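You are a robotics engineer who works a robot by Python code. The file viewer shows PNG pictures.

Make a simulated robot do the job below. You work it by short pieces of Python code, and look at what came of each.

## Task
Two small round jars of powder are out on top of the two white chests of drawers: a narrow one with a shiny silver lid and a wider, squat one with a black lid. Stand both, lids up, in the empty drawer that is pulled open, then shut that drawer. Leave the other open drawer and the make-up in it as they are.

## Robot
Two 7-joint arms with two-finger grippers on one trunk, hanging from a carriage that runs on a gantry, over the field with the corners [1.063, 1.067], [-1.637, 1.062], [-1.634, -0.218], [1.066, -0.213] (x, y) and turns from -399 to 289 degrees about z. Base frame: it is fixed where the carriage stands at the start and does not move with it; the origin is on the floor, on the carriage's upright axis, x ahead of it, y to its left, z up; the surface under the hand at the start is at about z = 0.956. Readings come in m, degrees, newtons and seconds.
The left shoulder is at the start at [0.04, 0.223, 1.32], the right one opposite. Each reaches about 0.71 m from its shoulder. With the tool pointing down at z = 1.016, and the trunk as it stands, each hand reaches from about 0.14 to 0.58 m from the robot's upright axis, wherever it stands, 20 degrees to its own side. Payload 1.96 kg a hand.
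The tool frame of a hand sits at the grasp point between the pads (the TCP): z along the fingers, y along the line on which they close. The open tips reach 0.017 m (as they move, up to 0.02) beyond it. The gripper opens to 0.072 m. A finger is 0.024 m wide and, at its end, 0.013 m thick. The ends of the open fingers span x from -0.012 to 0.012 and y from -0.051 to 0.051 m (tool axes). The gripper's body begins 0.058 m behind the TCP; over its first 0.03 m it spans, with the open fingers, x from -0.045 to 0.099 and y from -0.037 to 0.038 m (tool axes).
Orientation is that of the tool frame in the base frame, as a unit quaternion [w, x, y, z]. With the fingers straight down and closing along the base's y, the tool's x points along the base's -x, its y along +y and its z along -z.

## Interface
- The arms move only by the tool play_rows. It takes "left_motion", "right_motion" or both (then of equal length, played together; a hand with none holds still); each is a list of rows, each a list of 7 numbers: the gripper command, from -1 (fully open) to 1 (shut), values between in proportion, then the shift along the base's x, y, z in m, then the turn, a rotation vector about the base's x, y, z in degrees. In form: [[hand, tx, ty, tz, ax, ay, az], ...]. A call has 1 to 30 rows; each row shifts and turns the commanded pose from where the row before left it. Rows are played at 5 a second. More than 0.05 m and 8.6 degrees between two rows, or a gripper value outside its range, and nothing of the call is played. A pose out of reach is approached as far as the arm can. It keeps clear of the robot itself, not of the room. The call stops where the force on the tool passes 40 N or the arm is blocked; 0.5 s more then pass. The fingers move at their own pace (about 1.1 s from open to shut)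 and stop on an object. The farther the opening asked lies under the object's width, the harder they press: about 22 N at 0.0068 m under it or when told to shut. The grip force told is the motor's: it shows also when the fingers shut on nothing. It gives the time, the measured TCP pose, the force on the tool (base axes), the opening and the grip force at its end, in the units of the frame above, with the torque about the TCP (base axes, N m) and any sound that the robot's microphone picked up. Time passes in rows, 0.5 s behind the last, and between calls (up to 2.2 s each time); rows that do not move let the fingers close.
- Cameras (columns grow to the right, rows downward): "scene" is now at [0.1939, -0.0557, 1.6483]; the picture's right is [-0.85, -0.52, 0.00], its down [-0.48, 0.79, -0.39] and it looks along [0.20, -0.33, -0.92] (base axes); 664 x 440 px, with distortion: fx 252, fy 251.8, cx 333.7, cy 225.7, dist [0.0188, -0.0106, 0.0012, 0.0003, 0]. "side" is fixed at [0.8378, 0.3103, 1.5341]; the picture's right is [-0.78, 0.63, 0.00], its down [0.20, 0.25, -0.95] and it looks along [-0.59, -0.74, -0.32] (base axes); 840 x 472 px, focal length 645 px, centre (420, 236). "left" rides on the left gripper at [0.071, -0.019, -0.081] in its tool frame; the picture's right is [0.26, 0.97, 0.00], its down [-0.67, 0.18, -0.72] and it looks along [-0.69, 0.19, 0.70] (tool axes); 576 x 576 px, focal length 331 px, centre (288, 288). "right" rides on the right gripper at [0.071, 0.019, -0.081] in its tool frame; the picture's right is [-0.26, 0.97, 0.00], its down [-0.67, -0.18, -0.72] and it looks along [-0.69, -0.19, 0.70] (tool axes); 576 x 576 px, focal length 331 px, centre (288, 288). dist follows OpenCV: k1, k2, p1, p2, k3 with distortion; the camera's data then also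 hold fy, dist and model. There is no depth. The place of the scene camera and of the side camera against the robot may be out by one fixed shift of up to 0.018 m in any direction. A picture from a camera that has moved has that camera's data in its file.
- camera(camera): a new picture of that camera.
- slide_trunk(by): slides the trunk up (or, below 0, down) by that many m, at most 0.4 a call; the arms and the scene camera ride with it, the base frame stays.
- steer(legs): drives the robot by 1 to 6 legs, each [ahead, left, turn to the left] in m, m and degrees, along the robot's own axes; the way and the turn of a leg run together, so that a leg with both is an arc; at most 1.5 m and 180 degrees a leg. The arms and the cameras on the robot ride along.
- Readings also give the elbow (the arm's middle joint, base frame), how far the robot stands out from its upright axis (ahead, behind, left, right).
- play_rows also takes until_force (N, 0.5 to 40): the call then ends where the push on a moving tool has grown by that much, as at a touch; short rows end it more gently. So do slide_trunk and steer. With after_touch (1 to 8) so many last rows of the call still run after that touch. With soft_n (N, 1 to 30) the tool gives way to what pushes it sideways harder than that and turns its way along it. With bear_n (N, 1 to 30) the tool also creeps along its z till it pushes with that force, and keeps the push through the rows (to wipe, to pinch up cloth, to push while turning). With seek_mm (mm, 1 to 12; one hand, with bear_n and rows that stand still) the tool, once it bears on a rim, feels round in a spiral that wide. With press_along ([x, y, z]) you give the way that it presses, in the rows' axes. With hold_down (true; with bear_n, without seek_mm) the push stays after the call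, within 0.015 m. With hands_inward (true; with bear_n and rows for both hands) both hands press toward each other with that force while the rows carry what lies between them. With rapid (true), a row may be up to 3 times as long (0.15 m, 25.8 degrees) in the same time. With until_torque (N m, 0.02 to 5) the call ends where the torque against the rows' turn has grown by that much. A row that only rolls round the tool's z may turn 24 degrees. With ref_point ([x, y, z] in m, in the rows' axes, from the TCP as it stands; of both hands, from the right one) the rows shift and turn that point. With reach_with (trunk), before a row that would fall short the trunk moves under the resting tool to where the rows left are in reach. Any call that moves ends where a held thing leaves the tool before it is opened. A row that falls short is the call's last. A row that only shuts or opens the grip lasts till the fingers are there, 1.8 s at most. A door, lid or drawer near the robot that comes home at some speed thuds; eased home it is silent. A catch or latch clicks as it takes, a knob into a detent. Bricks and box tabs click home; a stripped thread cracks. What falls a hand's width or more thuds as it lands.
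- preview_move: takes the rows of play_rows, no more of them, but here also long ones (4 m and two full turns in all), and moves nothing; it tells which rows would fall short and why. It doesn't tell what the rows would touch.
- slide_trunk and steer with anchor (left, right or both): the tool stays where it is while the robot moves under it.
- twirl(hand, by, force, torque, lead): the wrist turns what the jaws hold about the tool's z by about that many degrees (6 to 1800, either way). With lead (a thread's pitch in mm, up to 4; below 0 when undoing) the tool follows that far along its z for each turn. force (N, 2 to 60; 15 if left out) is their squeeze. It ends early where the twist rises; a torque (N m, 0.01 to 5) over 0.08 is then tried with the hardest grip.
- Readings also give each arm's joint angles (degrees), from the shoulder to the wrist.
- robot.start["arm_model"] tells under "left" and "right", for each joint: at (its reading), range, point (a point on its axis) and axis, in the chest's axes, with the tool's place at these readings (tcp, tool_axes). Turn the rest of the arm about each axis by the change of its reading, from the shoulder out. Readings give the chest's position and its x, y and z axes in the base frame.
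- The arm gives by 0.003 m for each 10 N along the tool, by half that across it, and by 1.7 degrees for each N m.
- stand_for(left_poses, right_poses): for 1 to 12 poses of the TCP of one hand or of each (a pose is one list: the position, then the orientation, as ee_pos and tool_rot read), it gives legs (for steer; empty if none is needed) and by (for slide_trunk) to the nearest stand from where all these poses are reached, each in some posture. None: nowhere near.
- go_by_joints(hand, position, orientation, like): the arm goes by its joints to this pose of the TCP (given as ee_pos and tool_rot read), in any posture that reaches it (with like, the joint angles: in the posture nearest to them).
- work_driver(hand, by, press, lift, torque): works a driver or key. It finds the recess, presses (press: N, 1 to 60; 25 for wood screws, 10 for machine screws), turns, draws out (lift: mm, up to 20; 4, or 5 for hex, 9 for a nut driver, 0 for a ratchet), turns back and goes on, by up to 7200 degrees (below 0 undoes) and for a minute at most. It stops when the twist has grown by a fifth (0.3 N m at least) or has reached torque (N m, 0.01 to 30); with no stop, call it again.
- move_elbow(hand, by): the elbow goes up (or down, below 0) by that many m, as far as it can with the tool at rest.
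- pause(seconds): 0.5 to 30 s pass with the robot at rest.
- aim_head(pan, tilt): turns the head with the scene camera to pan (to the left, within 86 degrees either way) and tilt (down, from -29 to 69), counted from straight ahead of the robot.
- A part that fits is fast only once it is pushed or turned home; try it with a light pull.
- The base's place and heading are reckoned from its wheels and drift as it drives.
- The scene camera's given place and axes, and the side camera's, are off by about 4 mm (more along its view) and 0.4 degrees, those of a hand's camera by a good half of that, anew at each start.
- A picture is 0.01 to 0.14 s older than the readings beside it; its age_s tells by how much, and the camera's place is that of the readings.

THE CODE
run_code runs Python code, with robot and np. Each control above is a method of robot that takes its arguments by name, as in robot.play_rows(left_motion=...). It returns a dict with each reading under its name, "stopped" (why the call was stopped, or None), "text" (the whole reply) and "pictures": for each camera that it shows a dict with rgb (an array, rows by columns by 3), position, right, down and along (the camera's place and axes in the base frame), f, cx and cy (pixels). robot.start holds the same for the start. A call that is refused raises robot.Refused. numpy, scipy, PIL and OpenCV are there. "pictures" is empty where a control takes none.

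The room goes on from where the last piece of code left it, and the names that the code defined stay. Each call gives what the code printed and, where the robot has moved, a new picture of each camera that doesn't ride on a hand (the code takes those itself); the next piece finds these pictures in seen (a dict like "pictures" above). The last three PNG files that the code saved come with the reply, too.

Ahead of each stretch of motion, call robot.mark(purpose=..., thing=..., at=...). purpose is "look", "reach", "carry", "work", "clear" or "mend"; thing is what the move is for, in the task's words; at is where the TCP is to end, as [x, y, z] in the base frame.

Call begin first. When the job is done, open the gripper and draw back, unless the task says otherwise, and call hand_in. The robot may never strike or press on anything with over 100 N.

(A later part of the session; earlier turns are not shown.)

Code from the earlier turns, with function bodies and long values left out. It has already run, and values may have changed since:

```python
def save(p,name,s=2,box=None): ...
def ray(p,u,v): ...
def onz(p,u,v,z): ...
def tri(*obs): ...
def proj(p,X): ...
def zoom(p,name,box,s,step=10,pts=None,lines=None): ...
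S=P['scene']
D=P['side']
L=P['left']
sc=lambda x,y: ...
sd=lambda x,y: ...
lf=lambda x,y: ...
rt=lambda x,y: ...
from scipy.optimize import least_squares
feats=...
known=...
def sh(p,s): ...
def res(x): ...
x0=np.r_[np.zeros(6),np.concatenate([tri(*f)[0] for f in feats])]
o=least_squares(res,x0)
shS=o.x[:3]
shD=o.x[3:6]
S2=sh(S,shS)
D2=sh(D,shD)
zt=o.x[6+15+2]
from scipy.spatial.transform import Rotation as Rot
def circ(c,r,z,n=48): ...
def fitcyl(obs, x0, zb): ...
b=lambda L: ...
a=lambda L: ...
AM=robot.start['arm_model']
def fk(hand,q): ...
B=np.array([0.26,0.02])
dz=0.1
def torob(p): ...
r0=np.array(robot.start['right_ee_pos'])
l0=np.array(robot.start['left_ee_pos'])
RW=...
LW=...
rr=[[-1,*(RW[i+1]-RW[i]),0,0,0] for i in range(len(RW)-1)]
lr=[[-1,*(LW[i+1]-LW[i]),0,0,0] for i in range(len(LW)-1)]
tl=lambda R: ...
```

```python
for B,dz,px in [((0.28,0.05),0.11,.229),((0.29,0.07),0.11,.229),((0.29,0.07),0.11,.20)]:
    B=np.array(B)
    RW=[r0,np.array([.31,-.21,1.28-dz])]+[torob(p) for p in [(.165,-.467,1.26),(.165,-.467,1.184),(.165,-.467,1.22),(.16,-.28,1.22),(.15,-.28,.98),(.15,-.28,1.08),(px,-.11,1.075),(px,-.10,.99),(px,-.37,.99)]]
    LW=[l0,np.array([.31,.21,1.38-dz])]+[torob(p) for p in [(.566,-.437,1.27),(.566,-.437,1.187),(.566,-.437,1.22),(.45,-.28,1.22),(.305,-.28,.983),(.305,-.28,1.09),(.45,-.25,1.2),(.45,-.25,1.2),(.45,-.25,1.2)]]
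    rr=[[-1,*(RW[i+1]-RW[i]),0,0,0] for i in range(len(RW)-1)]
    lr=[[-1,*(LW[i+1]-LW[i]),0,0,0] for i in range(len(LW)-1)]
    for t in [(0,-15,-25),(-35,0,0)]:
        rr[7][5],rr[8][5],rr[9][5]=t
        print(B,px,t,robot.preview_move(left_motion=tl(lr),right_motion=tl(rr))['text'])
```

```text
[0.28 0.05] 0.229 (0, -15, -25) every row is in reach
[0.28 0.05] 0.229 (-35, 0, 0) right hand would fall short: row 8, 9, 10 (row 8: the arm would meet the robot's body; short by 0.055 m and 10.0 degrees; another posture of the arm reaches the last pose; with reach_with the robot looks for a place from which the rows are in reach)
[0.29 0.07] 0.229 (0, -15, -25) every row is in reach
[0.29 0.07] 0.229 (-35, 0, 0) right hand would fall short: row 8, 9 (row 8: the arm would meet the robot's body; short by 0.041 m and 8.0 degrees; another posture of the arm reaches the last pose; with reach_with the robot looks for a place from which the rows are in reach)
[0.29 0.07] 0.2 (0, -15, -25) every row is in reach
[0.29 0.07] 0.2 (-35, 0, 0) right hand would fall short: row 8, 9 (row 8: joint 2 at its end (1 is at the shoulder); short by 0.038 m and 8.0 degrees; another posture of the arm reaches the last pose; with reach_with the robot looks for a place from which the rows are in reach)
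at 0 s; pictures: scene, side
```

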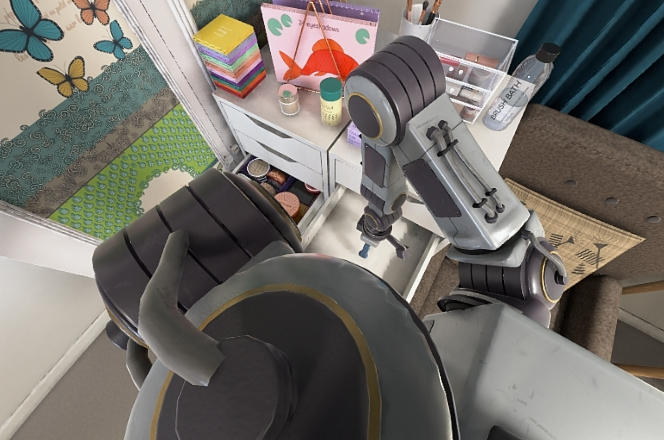

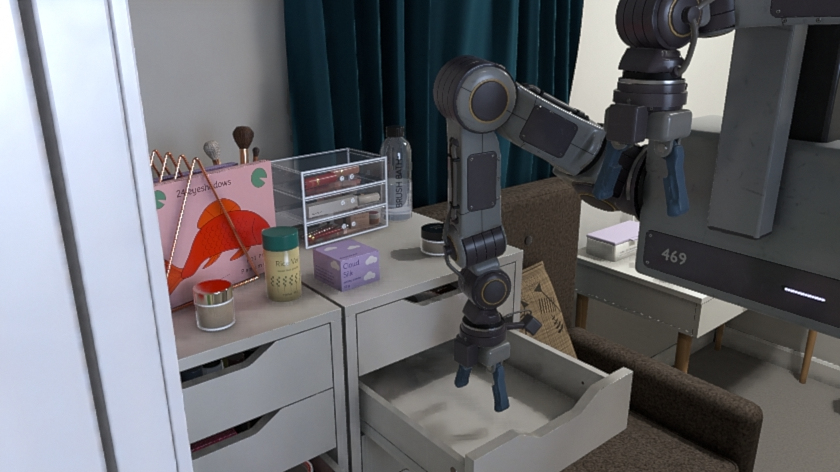

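```python
from scipy.ndimage import gaussian_filter1d
def show(r,keys=('ee_pos','tool_rot','ft_force','gripper_width','grip_force','joint angles','elbow')):
    print('stopped:',r['stopped'],'clock',r['clock'],'base',r.get('robot x, y, heading'),'chest',r.get('chest position'))
    for h in ('left','right'): print(h,{k:r.get(h+'_'+k) for k in keys})
    for l in r['text'].split('\n'):
        if 'sound' in l or 'hear' in l: print(l)
def path(W,n,rnd=0.015,ease=0.7):
    W=np.array(W,float); s=np.r_[0,np.cumsum(np.linalg.norm(np.diff(W[:,:3],axis=0),axis=1)+1e-6)]
    N=1000; u=np.linspace(0,s[-1],N); Q=np.stack([np.interp(u,s,W[:,k]) for k in range(W.shape[1])],1)
    sg=min(rnd/s[-1]*N,200)
    E=np.r_[2*Q[0]-Q[:0:-1],Q,2*Q[-1]-Q[-2::-1]]
    Q=gaussian_filter1d(E,sg,axis=0)[N-1:2*N-1]
    t=np.linspace(0,1,n+1); t=(1-ease)*t+ease*(1-np.cos(np.pi*t))/2
    return np.stack([np.interp(t*(N-1),np.arange(N),Q[:,k]) for k in range(W.shape[1])],1)
def rows(W,n,g,**k):
    d=np.diff(path(W,n,**k),axis=0)
    if d.shape[1]==3: d=np.c_[d,np.zeros((n,3))]
    g=np.broadcast_to(g,(n,))
    return tl(np.c_[g,d])
robot.mark(purpose='reach',thing='the two jars of powder',at=[0.165,-0.467,1.184])
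r=robot.slide_trunk(by=0.11); show(r)
r0=np.array(r['right_ee_pos']);l0=np.array(r['left_ee_pos'])
rr=rows([r0,(.29,-.24,1.19),(.36,-.15,1.29)],9,-1); lr=rows([l0,(.32,.1,1.43),(.35,.23,1.36)],9,-1)
pv=robot.preview_move(left_motion=lr,right_motion=rr)['text'];print(pv, np.linalg.norm(np.array(lr)[:,1:4],axis=1).max())
if pv.startswith('every'):
    r=robot.play_rows(left_motion=lr,right_motion=rr); show(r); print(r['pictures'].keys())
```

```text
stopped: None clock 2.0 base [0.0016, -0.0001, -0.1] chest [-0.0007, -0.0007, 1.4294]
left {'ee_pos': [0.2511, -0.0418, 1.4735], 'tool_rot': [0.0, 0.001, 1.0, 0.0], 'ft_force': [0.4, 0.1, 1.0], 'gripper_width': 0.0721, 'grip_force': 0.1, 'joint angles': [162.5, -5.8, 72.7, 88.1, 59.7, -72.6, 13.6], 'elbow': [0.1272, 0.17, 1.6708]}
right {'ee_pos': [0.2252, -0.2913, 1.1085], 'tool_rot': [0.0, 0.001, 1.0, 0.0], 'ft_force': [-0.5, -0.6, -0.2], 'gripper_width': 0.0722, 'grip_force': 0.1, 'joint angles': [125.2, 11.3, -15.3, 137.4, -6.3, 12.7, -19.4], 'elbow': [0.2631, -0.2793, 1.5557]}
every row is in reach 0.04815346325777416
stopped: None clock 4.4 base [0.0016, -0.0001, -0.1] chest [-0.0007, -0.0007, 1.4297]
left {'ee_pos': [0.352, 0.23, 1.3615], 'tool_rot': [-0.001, 0.001, 1.0, -0.001], 'ft_force': [0.3, 0.5, -0.8], 'gripper_width': 0.0721, 'grip_force': 0.0, 'joint angles': [156.7, 29.6, 35.5, 112.6, 58.9, -45.8, -22.1], 'elbow': [0.1506, 0.3411, 1.6353]}
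right {'ee_pos': [0.3591, -0.1532, 1.2922], 'tool_rot': [0.0, 0.001, 1.0, 0.0], 'ft_force': [-0.6, 0.3, 0.1], 'gripper_width': 0.0722, 'grip_force': 0.1, 'joint angles': [156.9, -7.0, 9.5, 116.2, -3.3, -39.9, 13.7], 'elbow': [0.1675, -0.1845, 1.6552]}
dict_keys([])
at 4 s; pictures: scene, side
```

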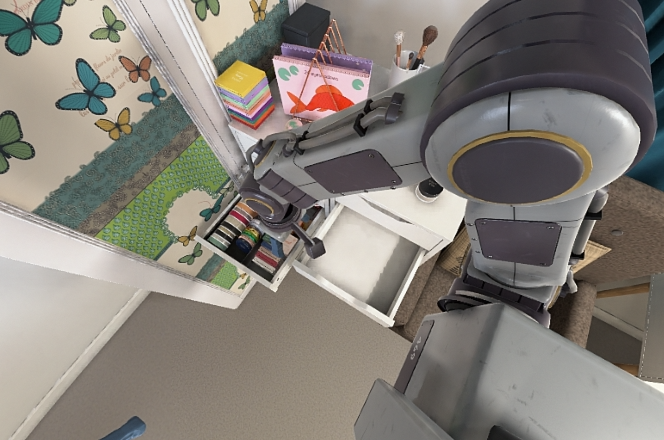

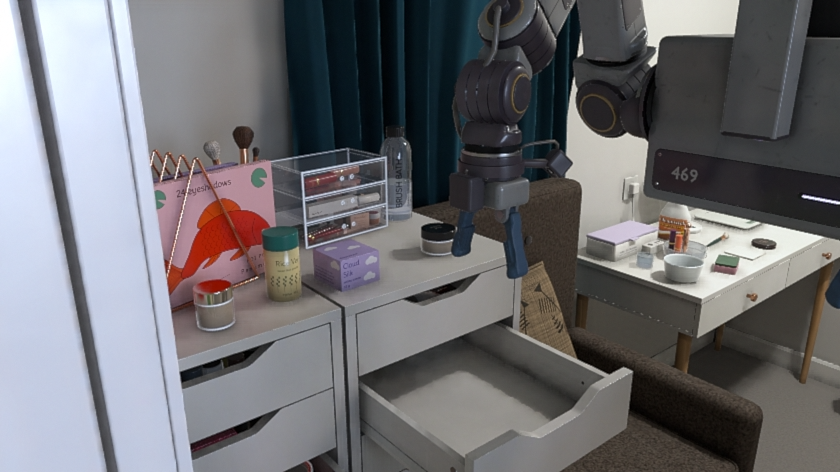

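```python
S1=sh(seen['scene'],shS);D1=sh(seen['side'],shD)
print('black top',tri((S1,431,186),(D1,438,228)))
for q in [(0,200),(0,218),(240,297),(235,308)]:
    o_,d_=ray(S1,*q); print(q,(o_+d_*(0.78-o_[0])/d_[0]).round(3),onz(S1,*q,0).round(3))
q=(Rot.from_euler('z',-90,degrees=True)*Rot.from_quat([0,1,0,0])).as_quat(); qd=[float(q[3]),*map(float,q[:3])]; print(qd)
for x in (0.6,-0.8):
    print(robot.stand_for(left_poses=[[x+.3,-.68,1.19,*qd]],right_poses=[[x-.3,-.68,1.19,*qd]])['text'])
zoom(D1,'b.png',(400,205,470,270),12,5,lines=[circ((.165,-.4674),.0276,zt),circ((.165,-.4674),.0276,zt+.0404)])
```

```text
black top (array([ 0.1637, -0.4651,  1.1988]), [0.0019, 0.0019])
(0, 200) [0.78  0.072 1.379] [2.94  0.506 0.   ]
(0, 218) [0.78  0.099 1.357] [2.791 0.597 0.   ]
(240, 297) [0.78  0.086 0.175] [0.845 0.101 0.   ]
(235, 308) [0.78  0.156 0.132] [0.827 0.172 0.   ]
[0.0, 0.7071067811865475, 0.7071067811865476, 0.0]
legs: [[0.5985, -0.2108, 0.0], [0.0, 0.0, -90.0]]
by: -0.1
legs: [[-0.7515, -0.2134, 0.0], [0.0, 0.0, -90.0]]
by: -0.1
at 4 s; pictures: scene, side, b.png
```

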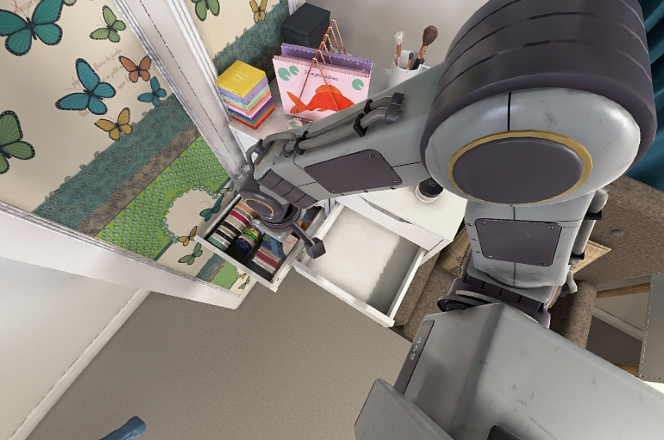

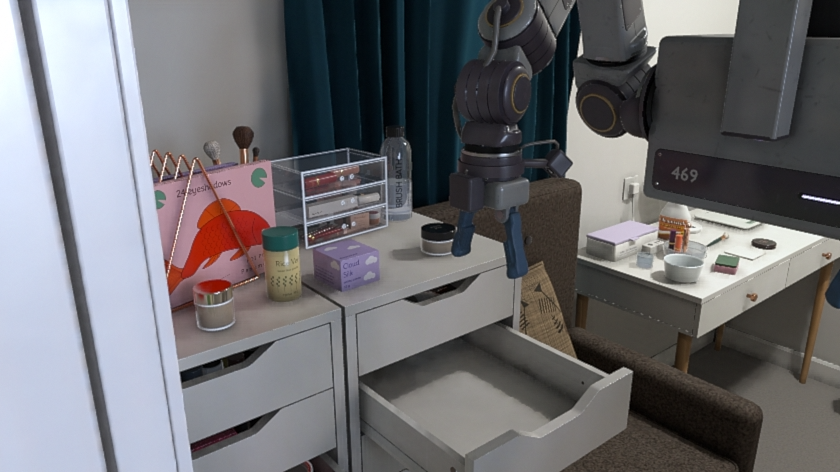

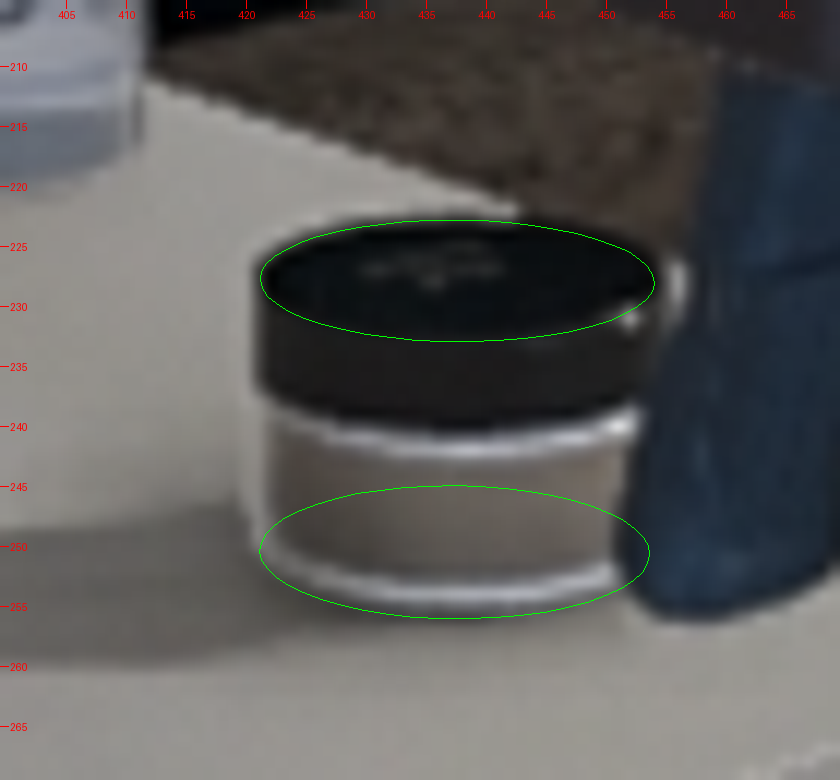

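```python
robot.mark(purpose='reach',thing='the two jars of powder',at=[0.165,-0.467,1.184])
r=robot.steer(legs=[[0.175,0.265,-89.9]]); show(r)
robot.mark(purpose='look',thing='the jars and the empty drawer',at=r['right_ee_pos'])
r=robot.aim_head(pan=0,tilt=62); show(r)
```

```text
stopped: None clock 8.7 base [0.2816, 0.0556, -89.8] chest [0.2798, 0.0582, 1.4283]
left {'ee_pos': [0.5087, -0.2945, 1.3622], 'tool_rot': [0.0, 0.708, 0.706, 0.0], 'ft_force': [-0.7, 0.3, -0.4], 'gripper_width': 0.0721, 'grip_force': 0.1, 'joint angles': [156.8, 29.6, 35.4, 112.5, 59.0, -45.8, -22.1], 'elbow': [0.6184, -0.0952, 1.6342]}
right {'ee_pos': [0.1282, -0.3022, 1.2919], 'tool_rot': [0.001, 0.708, 0.706, 0.0], 'ft_force': [-0.6, 0.0, -0.7], 'gripper_width': 0.0722, 'grip_force': 0.0, 'joint angles': [156.9, -6.9, 9.5, 116.2, -3.3, -39.8, 13.6], 'elbow': [0.0942, -0.1051, 1.6558]}
stopped: None clock 10.4 base [0.2817, 0.0556, -89.9] chest [0.28, 0.0581, 1.4283]
left {'ee_pos': [0.5087, -0.2946, 1.3622], 'tool_rot': [0.0, 0.708, 0.706, 0.0], 'ft_force': [0.3, -0.5, -0.3], 'gripper_width': 0.0721, 'grip_force': 0.0, 'joint angles': [156.8, 29.6, 35.4, 112.5, 59.0, -45.8, -22.1], 'elbow': [0.6184, -0.0952, 1.6342]}
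right {'ee_pos': [0.1282, -0.3022, 1.2919], 'tool_rot': [0.001, 0.708, 0.706, 0.0], 'ft_force': [-0.1, -0.3, 0.0], 'gripper_width': 0.0722, 'grip_force': 0.0, 'joint angles': [156.9, -6.9, 9.5, 116.2, -3.3, -39.8, 13.6], 'elbow': [0.0942, -0.1051, 1.6558]}
at 10 s; pictures: scene, side
```

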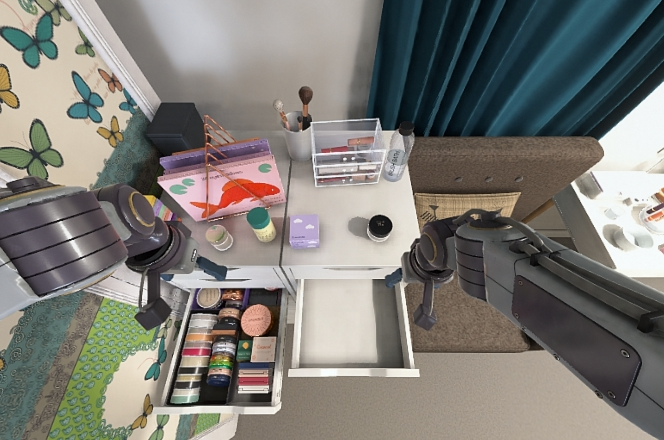

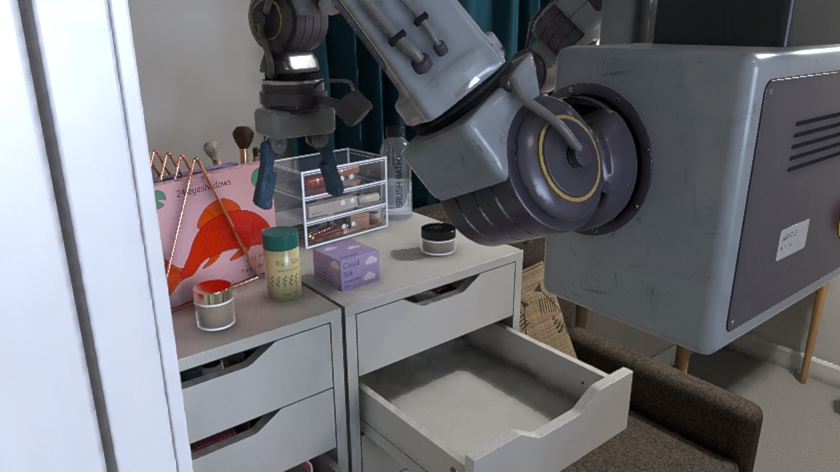

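```python
cam=lambda c: robot.camera(camera=c)['pictures'][c]
L1=cam('left');R1=cam('right');S3=seen['scene'];D3=seen['side']
print({k:v for k,v in D3.items() if k!='rgb'})
jarS=[circ((.5661,-.4366),.0237,zt),circ((.5661,-.4366),.0237,zt+.0515)]
jarB=[circ((.165,-.4674),.028,zt),circ((.165,-.4674),.028,zt+.0404)]
edge=[[(x,-.374,zt) for x in np.linspace(.051,.77,20)]]
zoom(L1,'left.png',(0,0,576,576),2,50,lines=jarS)
zoom(R1,'right.png',(0,0,576,576),2,50,lines=jarB)
zoom(S3,'a.png',(140,170,450,420),4,20,lines=jarS+jarB+edge)
```

```text
{'position': array([0.8378, 0.3103, 1.5341]), 'right': array([-0.7798,  0.626 ,  0.    ]), 'down': array([ 0.2004,  0.2497, -0.9474]), 'along': array([-0.5931, -0.7387, -0.3202]), 'f': 645.0, 'cx': 420.0, 'cy': 236.0, 'age_s': 0.095}
at 10 s; pictures: left.png, right.png, a.png
```

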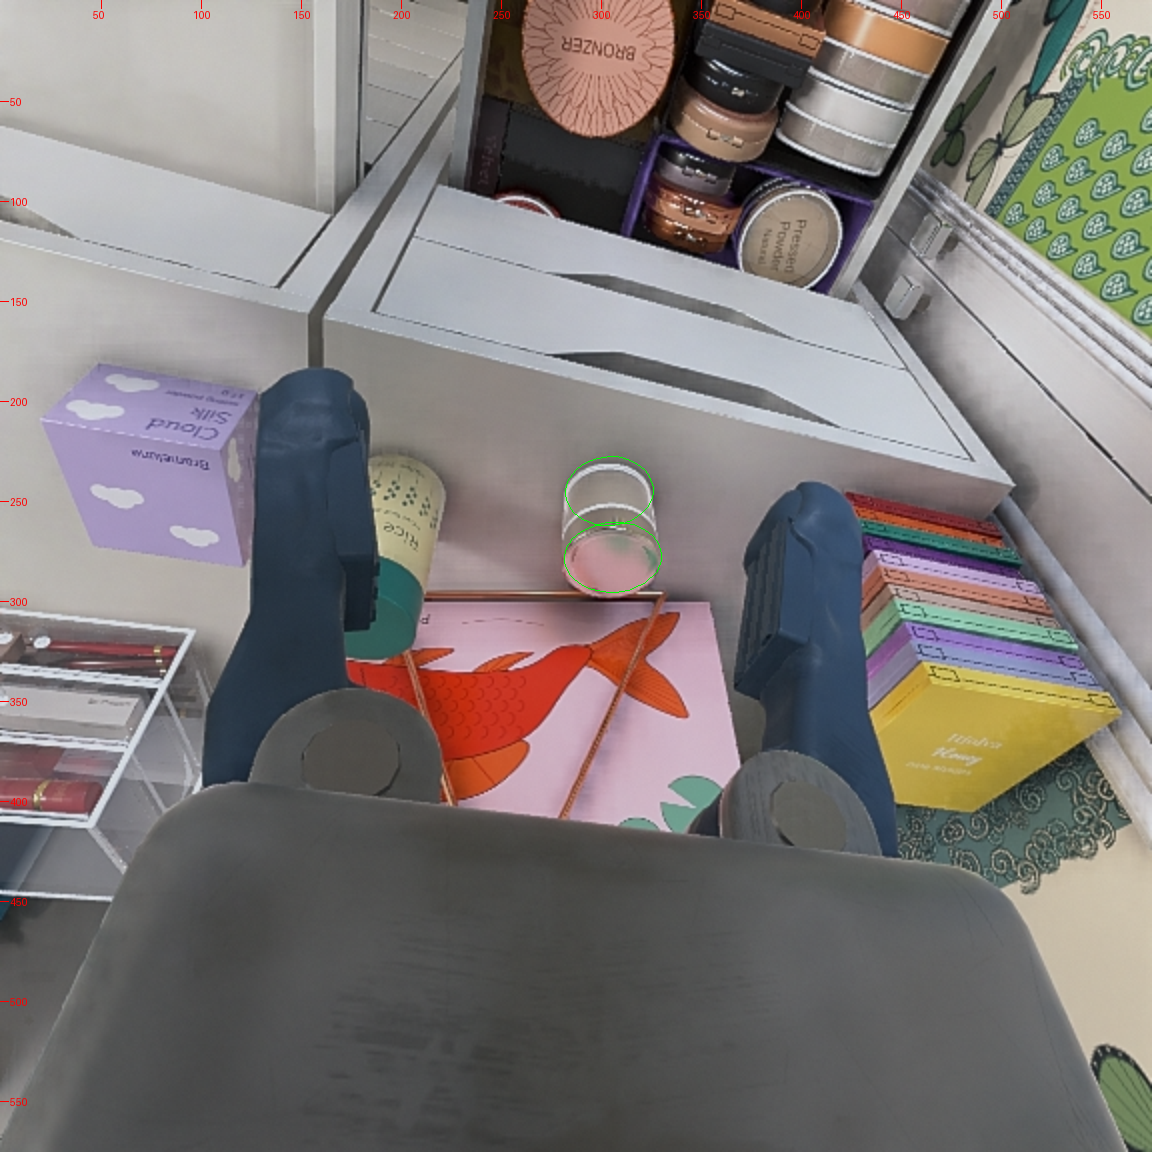

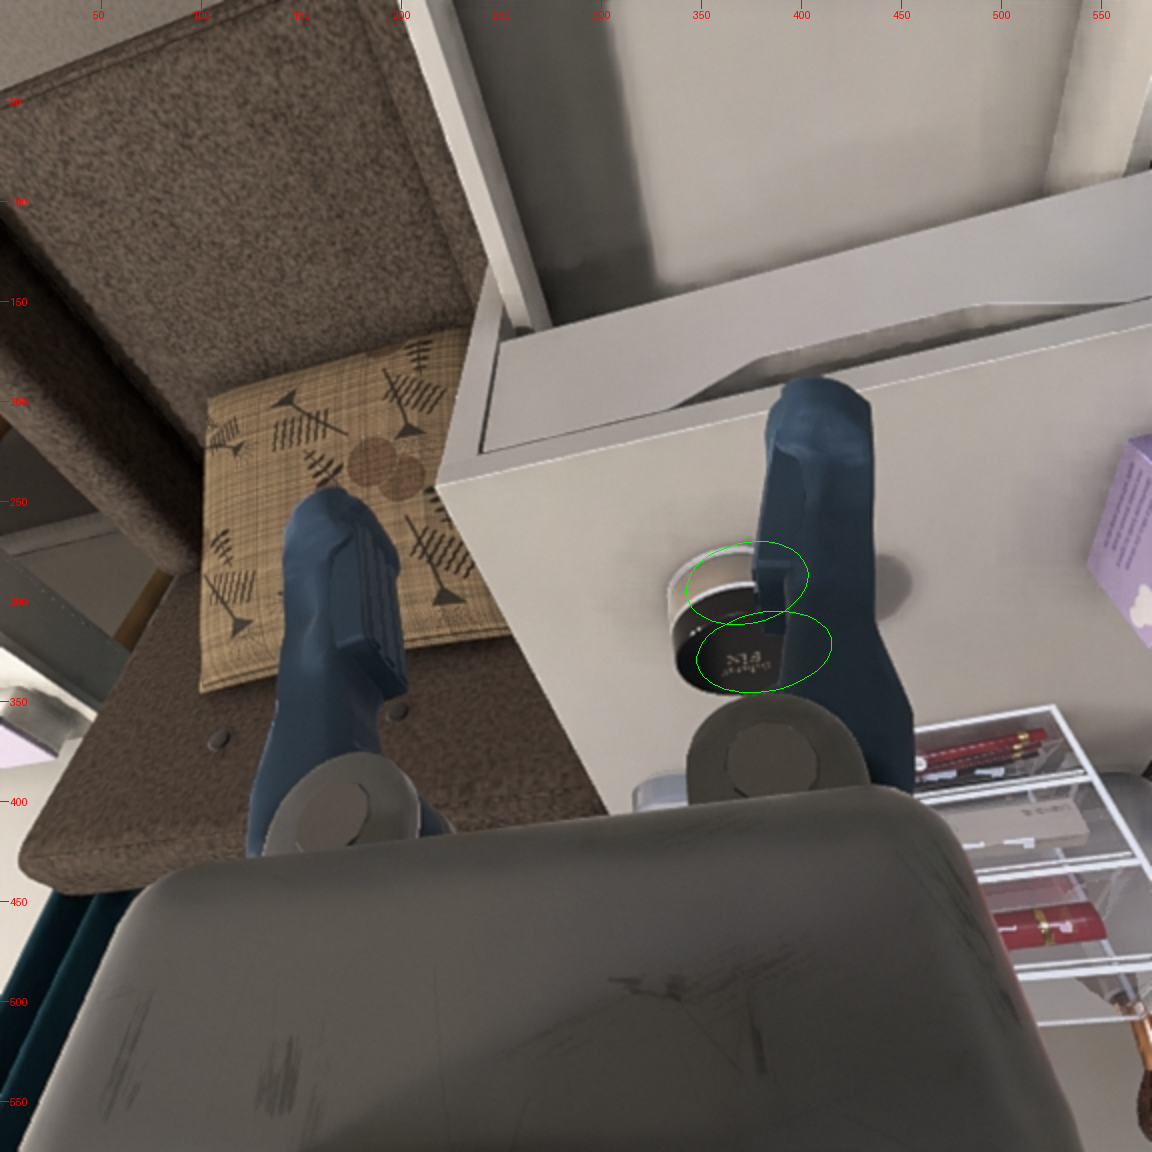

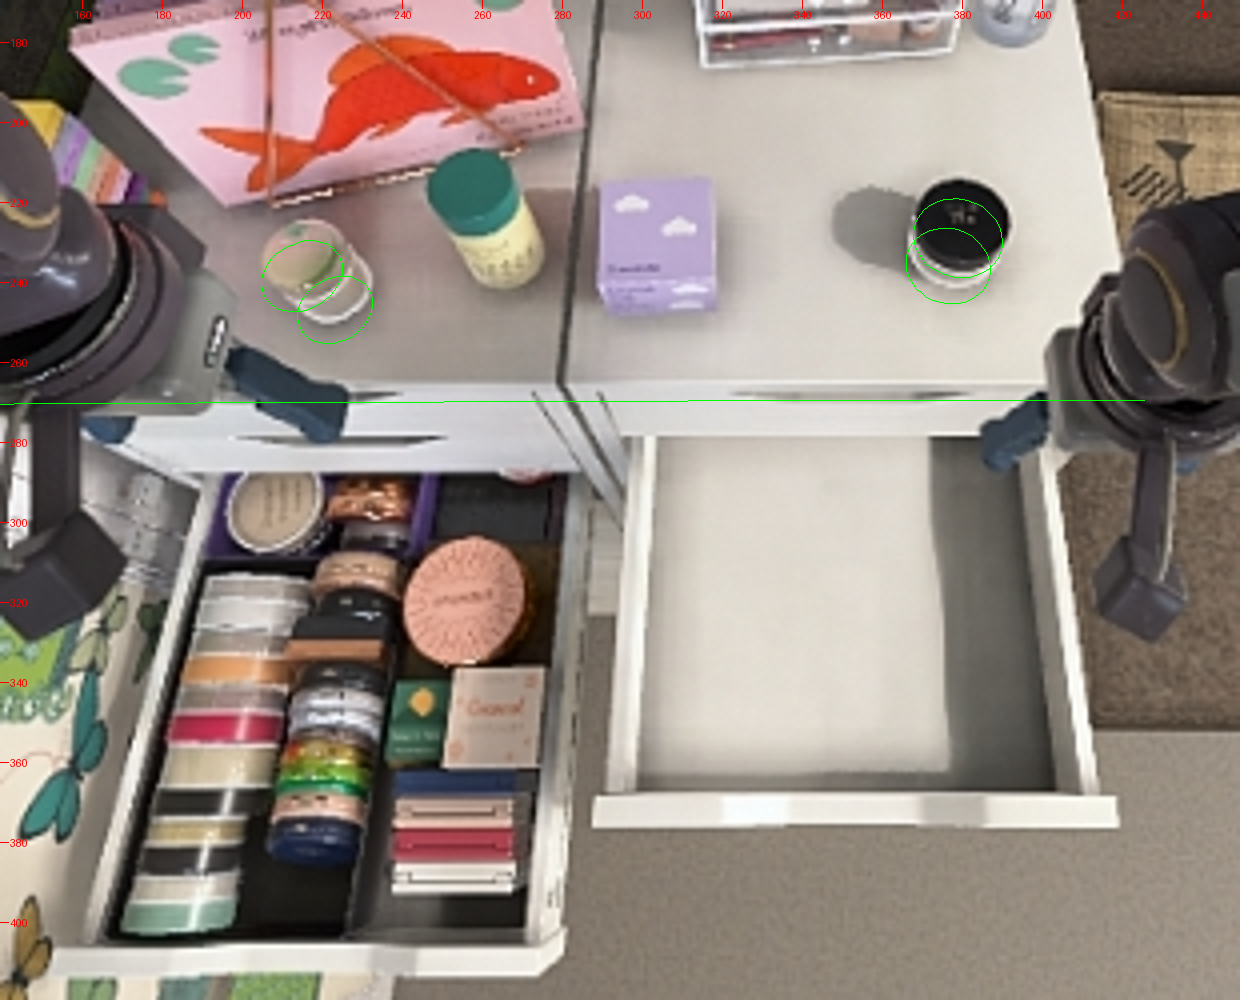

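```python
print('rack apex',tri((S2,312,2),(D2,196.5,157.5)),'rack foot',onz(L1,332,297.5,zt+.002),'palette corner',onz(L1,354.5,301.5,zt))
print('stack',onz(L1,423,246,zt))
print('corner',onz(R1,218,243.5,zt),onz(L1,162,158,zt),onz(L1,154.5,156.5,zt),onz(L1,507,243,zt))
r0=np.array(r['right_ee_pos']);l0=np.array(r['left_ee_pos'])
cR=np.array([.158,-.465,1.243]);cL=np.array([.565,-.436,1.255])
rr=rows([r0,(.155,-.45,1.265),cR],9,-1); lr=rows([l0,(.562,-.42,1.29),cL],9,-1)
pv=robot.preview_move(left_motion=lr,right_motion=rr)['text'];print(pv)
if pv.startswith('every'):
    robot.mark(purpose='reach',thing='the jar with the black lid (right hand) and the jar with the silver lid (left hand)',at=[0.158,-0.465,1.184])
    r=robot.play_rows(left_motion=lr,right_motion=rr); show(r)
    L2=cam('left');R2=cam('right')
    jarB=[circ((.158,-.465),.028,zt),circ((.158,-.465),.028,zt+.0404)]
    zoom(L2,'left.png',(100,0,460,360),3,20,lines=jarS)
    zoom(R2,'right.png',(100,0,460,360),3,20,lines=jarB)
```

```text
rack apex (array([ 0.5368, -0.5232,  1.3581]), [0.001, 0.001]) rack foot [ 0.62352934 -0.50442031  1.16155514] palette corner [ 0.65497713 -0.50600754  1.15955514]
stack [ 0.690681   -0.40294853  1.15955514]
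corner [ 0.04909454 -0.37607986  1.15955514] [ 0.41729004 -0.37583445  1.15955514] [ 0.41098393 -0.37615833  1.15955514] [ 0.77581637 -0.37566645  1.15955514]
every row is in reach
stopped: None clock 12.7 base [0.2817, 0.0556, -89.9] chest [0.28, 0.0581, 1.4284]
left {'ee_pos': [0.5654, -0.4353, 1.2556], 'tool_rot': [0.0, 0.708, 0.706, 0.001], 'ft_force': [0.1, -0.6, 0.2], 'gripper_width': 0.0721, 'grip_force': 0.0, 'joint angles': [123.6, 17.2, 22.2, 68.6, 45.0, -48.8, -38.1], 'elbow': [0.5686, -0.2067, 1.5462]}
right {'ee_pos': [0.157, -0.464, 1.2441], 'tool_rot': [0.0, 0.708, 0.706, 0.0], 'ft_force': [0.7, 0.2, -0.9], 'gripper_width': 0.0722, 'grip_force': 0.1, 'joint angles': [119.2, -10.4, 5.1, 59.0, -1.1, -59.8, 12.5], 'elbow': [0.1041, -0.2169, 1.5296]}
at 13 s; pictures: scene, side, left.png, right.png
```

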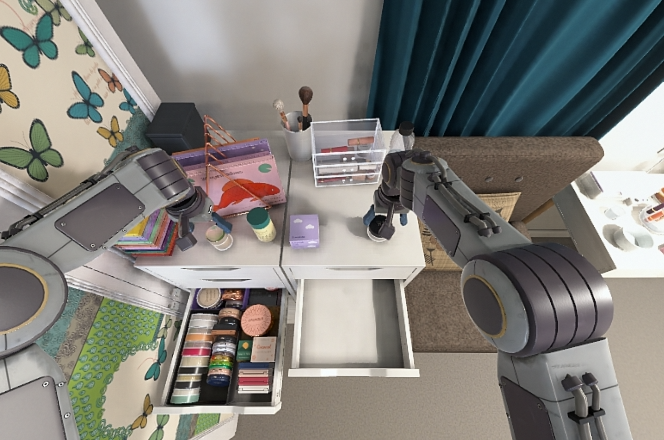

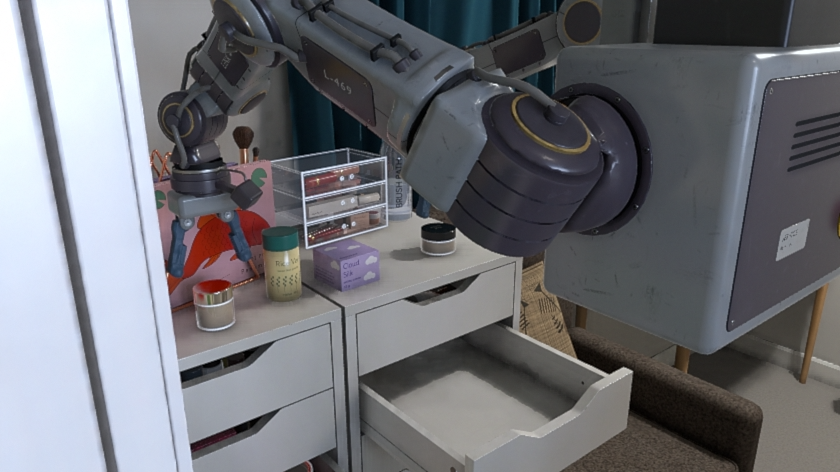

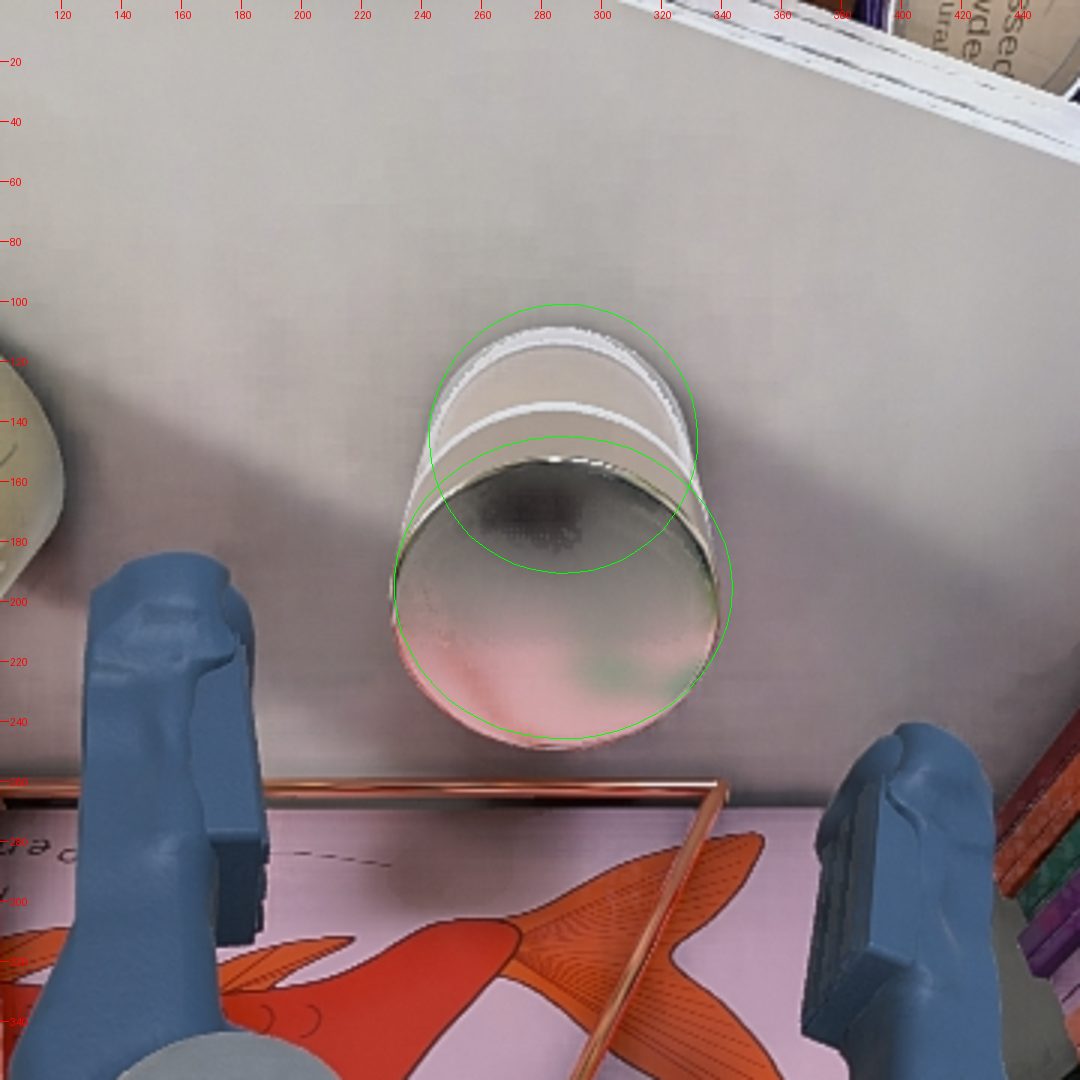

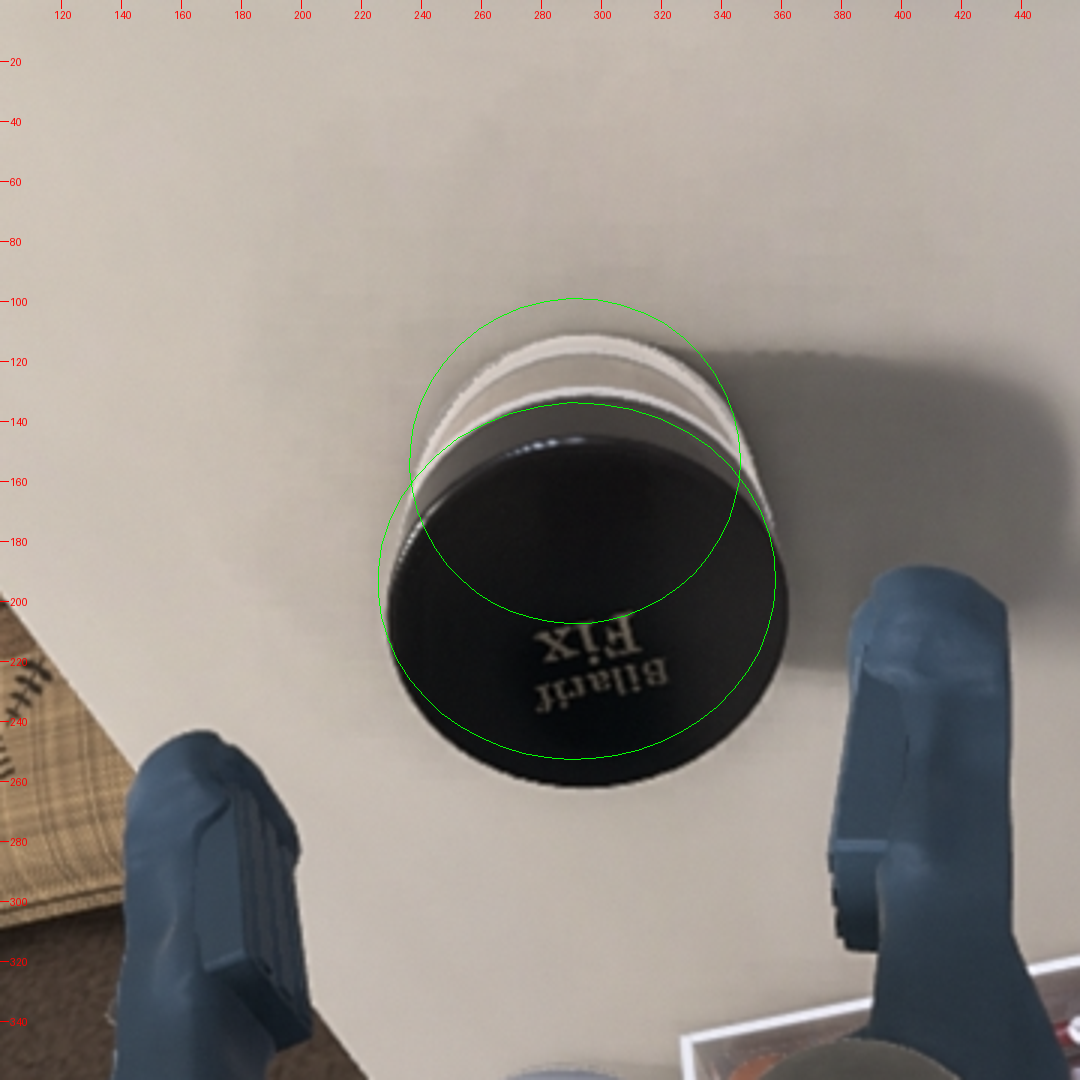

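```python
c3=lambda L:[(100+x/3,y/3) for x,y in L]
print('foot',tri((L1,332,297.5),(L2,100+725/3,788/3)),'acrylic',tri((R1,1054/2,707/2),(R2,100+682/3,1038/3)))
fs=fitcyl([(L2,'top',c3([(390,600),(440,497),(555,457),(670,497),(720,600),(670,707),(555,750),(440,707)])),(L2,'bot',c3([(555,326),(480,352),(640,355),(440,405)]))],[.565,-.439,.023,.05],zt);print(fs)
fb=fitcyl([(R2,'top',c3([(387,612),(425,513),(530,443),(585,436),(788,612),(730,735),(587,788),(445,735)])),(R2,'bot',c3([(585,334),(500,358),(670,360),(440,425)]))],[.16,-.469,.028,.04],zt);print(fb)
for p,h,pp in [(L2,'left',c3([(258,832),(868,1000)])),(R2,'right',c3([(835,843),(243,960)]))]:
    T=np.array(r[h+'_ee_pos'])
    print(h,np.array(p['position'])-T)
    pts=[T+[sx*.036,sy*.01,dz_] for sx in(-1,1) for sy in (-1,1) for dz_ in(-.017,0,.018)]
    zoom(p,h+'.png',(100,140,460,380),3.5,20,pts=pts)
```

```text
foot (array([ 0.6175, -0.4921,  1.1739]), [0.0002, 0.0002]) acrylic (array([ 0.1864, -0.3331,  1.34  ]), [0.0214, 0.0214])
(array([ 0.5661, -0.4397,  0.0234,  0.0508]), array([0.5, 0.7, 0.4, 0.6, 0.1, 0.2, 0.7, 0.4, 0.5, 0.8, 0.3, 1.3]))
(array([ 0.1581, -0.4722,  0.0295,  0.0378]), array([0.3, 0.1, 0.8, 0.4, 0.3, 0.4, 0.5, 0.2, 0.5, 0.2, 1.1, 1.7]))
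left [-0.0184  0.0706  0.0796]
right [0.0194 0.0718 0.0809]
at 13 s; pictures: left.png, right.png
```

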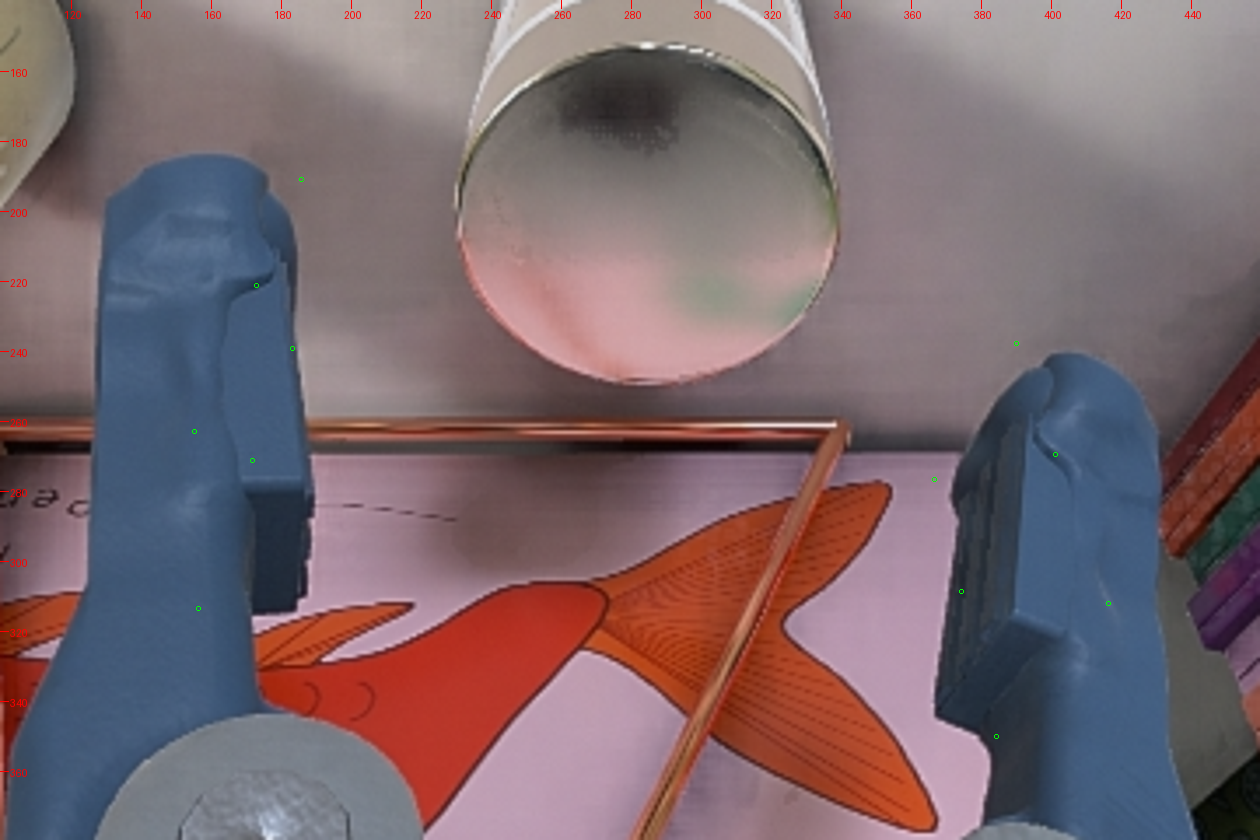

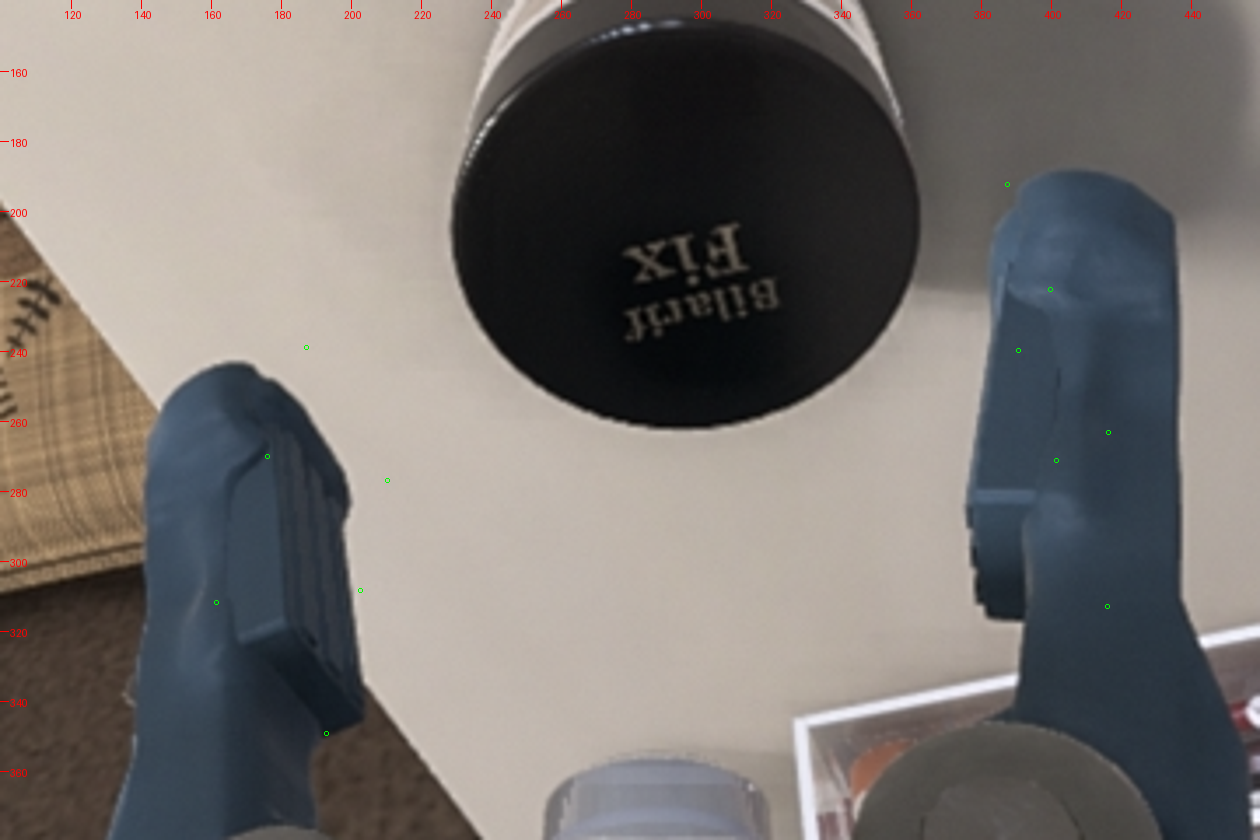

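```python
c35=lambda x,y:(100+x/3.5,140+y/3.5)
for p,h,pts in [(L2,'left',dict(nearTopC=(304,478),nearTopF=(297,610),nearBotC=(282,255),farTopC=(1015,610),farTopF=(935,714),farBotC=(1030,420),farBotF=(957,510))),(R2,'right',dict(nearTopC=(974,490),nearTopF=(987,617),nearBotC=(1007,265),farTopC=(285,620),farTopF=(364,720),farBotC=(265,428),farBotF=(342,520)))]:
    T=np.array(r[h+'_ee_pos'])
    for w in (.008,.010):
        print(h,w)
        for k,q in pts.items():
            o_,d_=ray(p,*c35(*q)); y=T[1]+(w if k[-1]=='C' else -w)
            print('  ',k,(o_+d_*(y-o_[1])/d_[1]-T).round(4))
zoom(D1,'a.png',(430,165,560,290),8,10)
zoom(seen['side'],'b.png',(150,170,280,340),7,10)
```

```text
left 0.008
   nearTopC [-0.0281  0.008   0.0187]
   nearTopF [-0.028  -0.008   0.0182]
   nearBotC [-0.0354  0.008  -0.0074]
   farTopC [0.0286 0.008  0.0189]
   farTopF [ 0.029  -0.008   0.0183]
   farBotC [ 0.0364  0.008  -0.007 ]
   farBotF [ 0.0368 -0.008  -0.01  ]
left 0.01
   nearTopC [-0.0278  0.01    0.0207]
   nearTopF [-0.0282 -0.01    0.0167]
   nearBotC [-0.0349  0.01   -0.0046]
   farTopC [0.0271 0.01   0.0209]
   farTopF [ 0.0302 -0.01    0.0167]
   farBotC [ 0.0346  0.01   -0.0043]
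   farBotF [ 0.0382 -0.01   -0.0123]
right 0.008
   nearTopC [0.0262 0.008  0.0194]
   nearTopF [ 0.0262 -0.008   0.0188]
   nearBotC [ 0.034   0.008  -0.0071]
   farTopC [-0.0301  0.008   0.0198]
   farTopF [-0.0308 -0.008   0.0189]
   farBotC [-0.0391  0.008  -0.007 ]
   farBotF [-0.0389 -0.008  -0.0091]
right 0.01
   nearTopC [0.0259 0.01   0.0214]
   nearTopF [ 0.0263 -0.01    0.0173]
   nearBotC [ 0.0335  0.01   -0.0043]
   farTopC [-0.0286  0.01    0.0217]
   farTopF [-0.032  -0.01    0.0174]
   farBotC [-0.0372  0.01   -0.0043]
   farBotF [-0.0404 -0.01   -0.0114]
at 13 s; pictures: a.png, b.png
```

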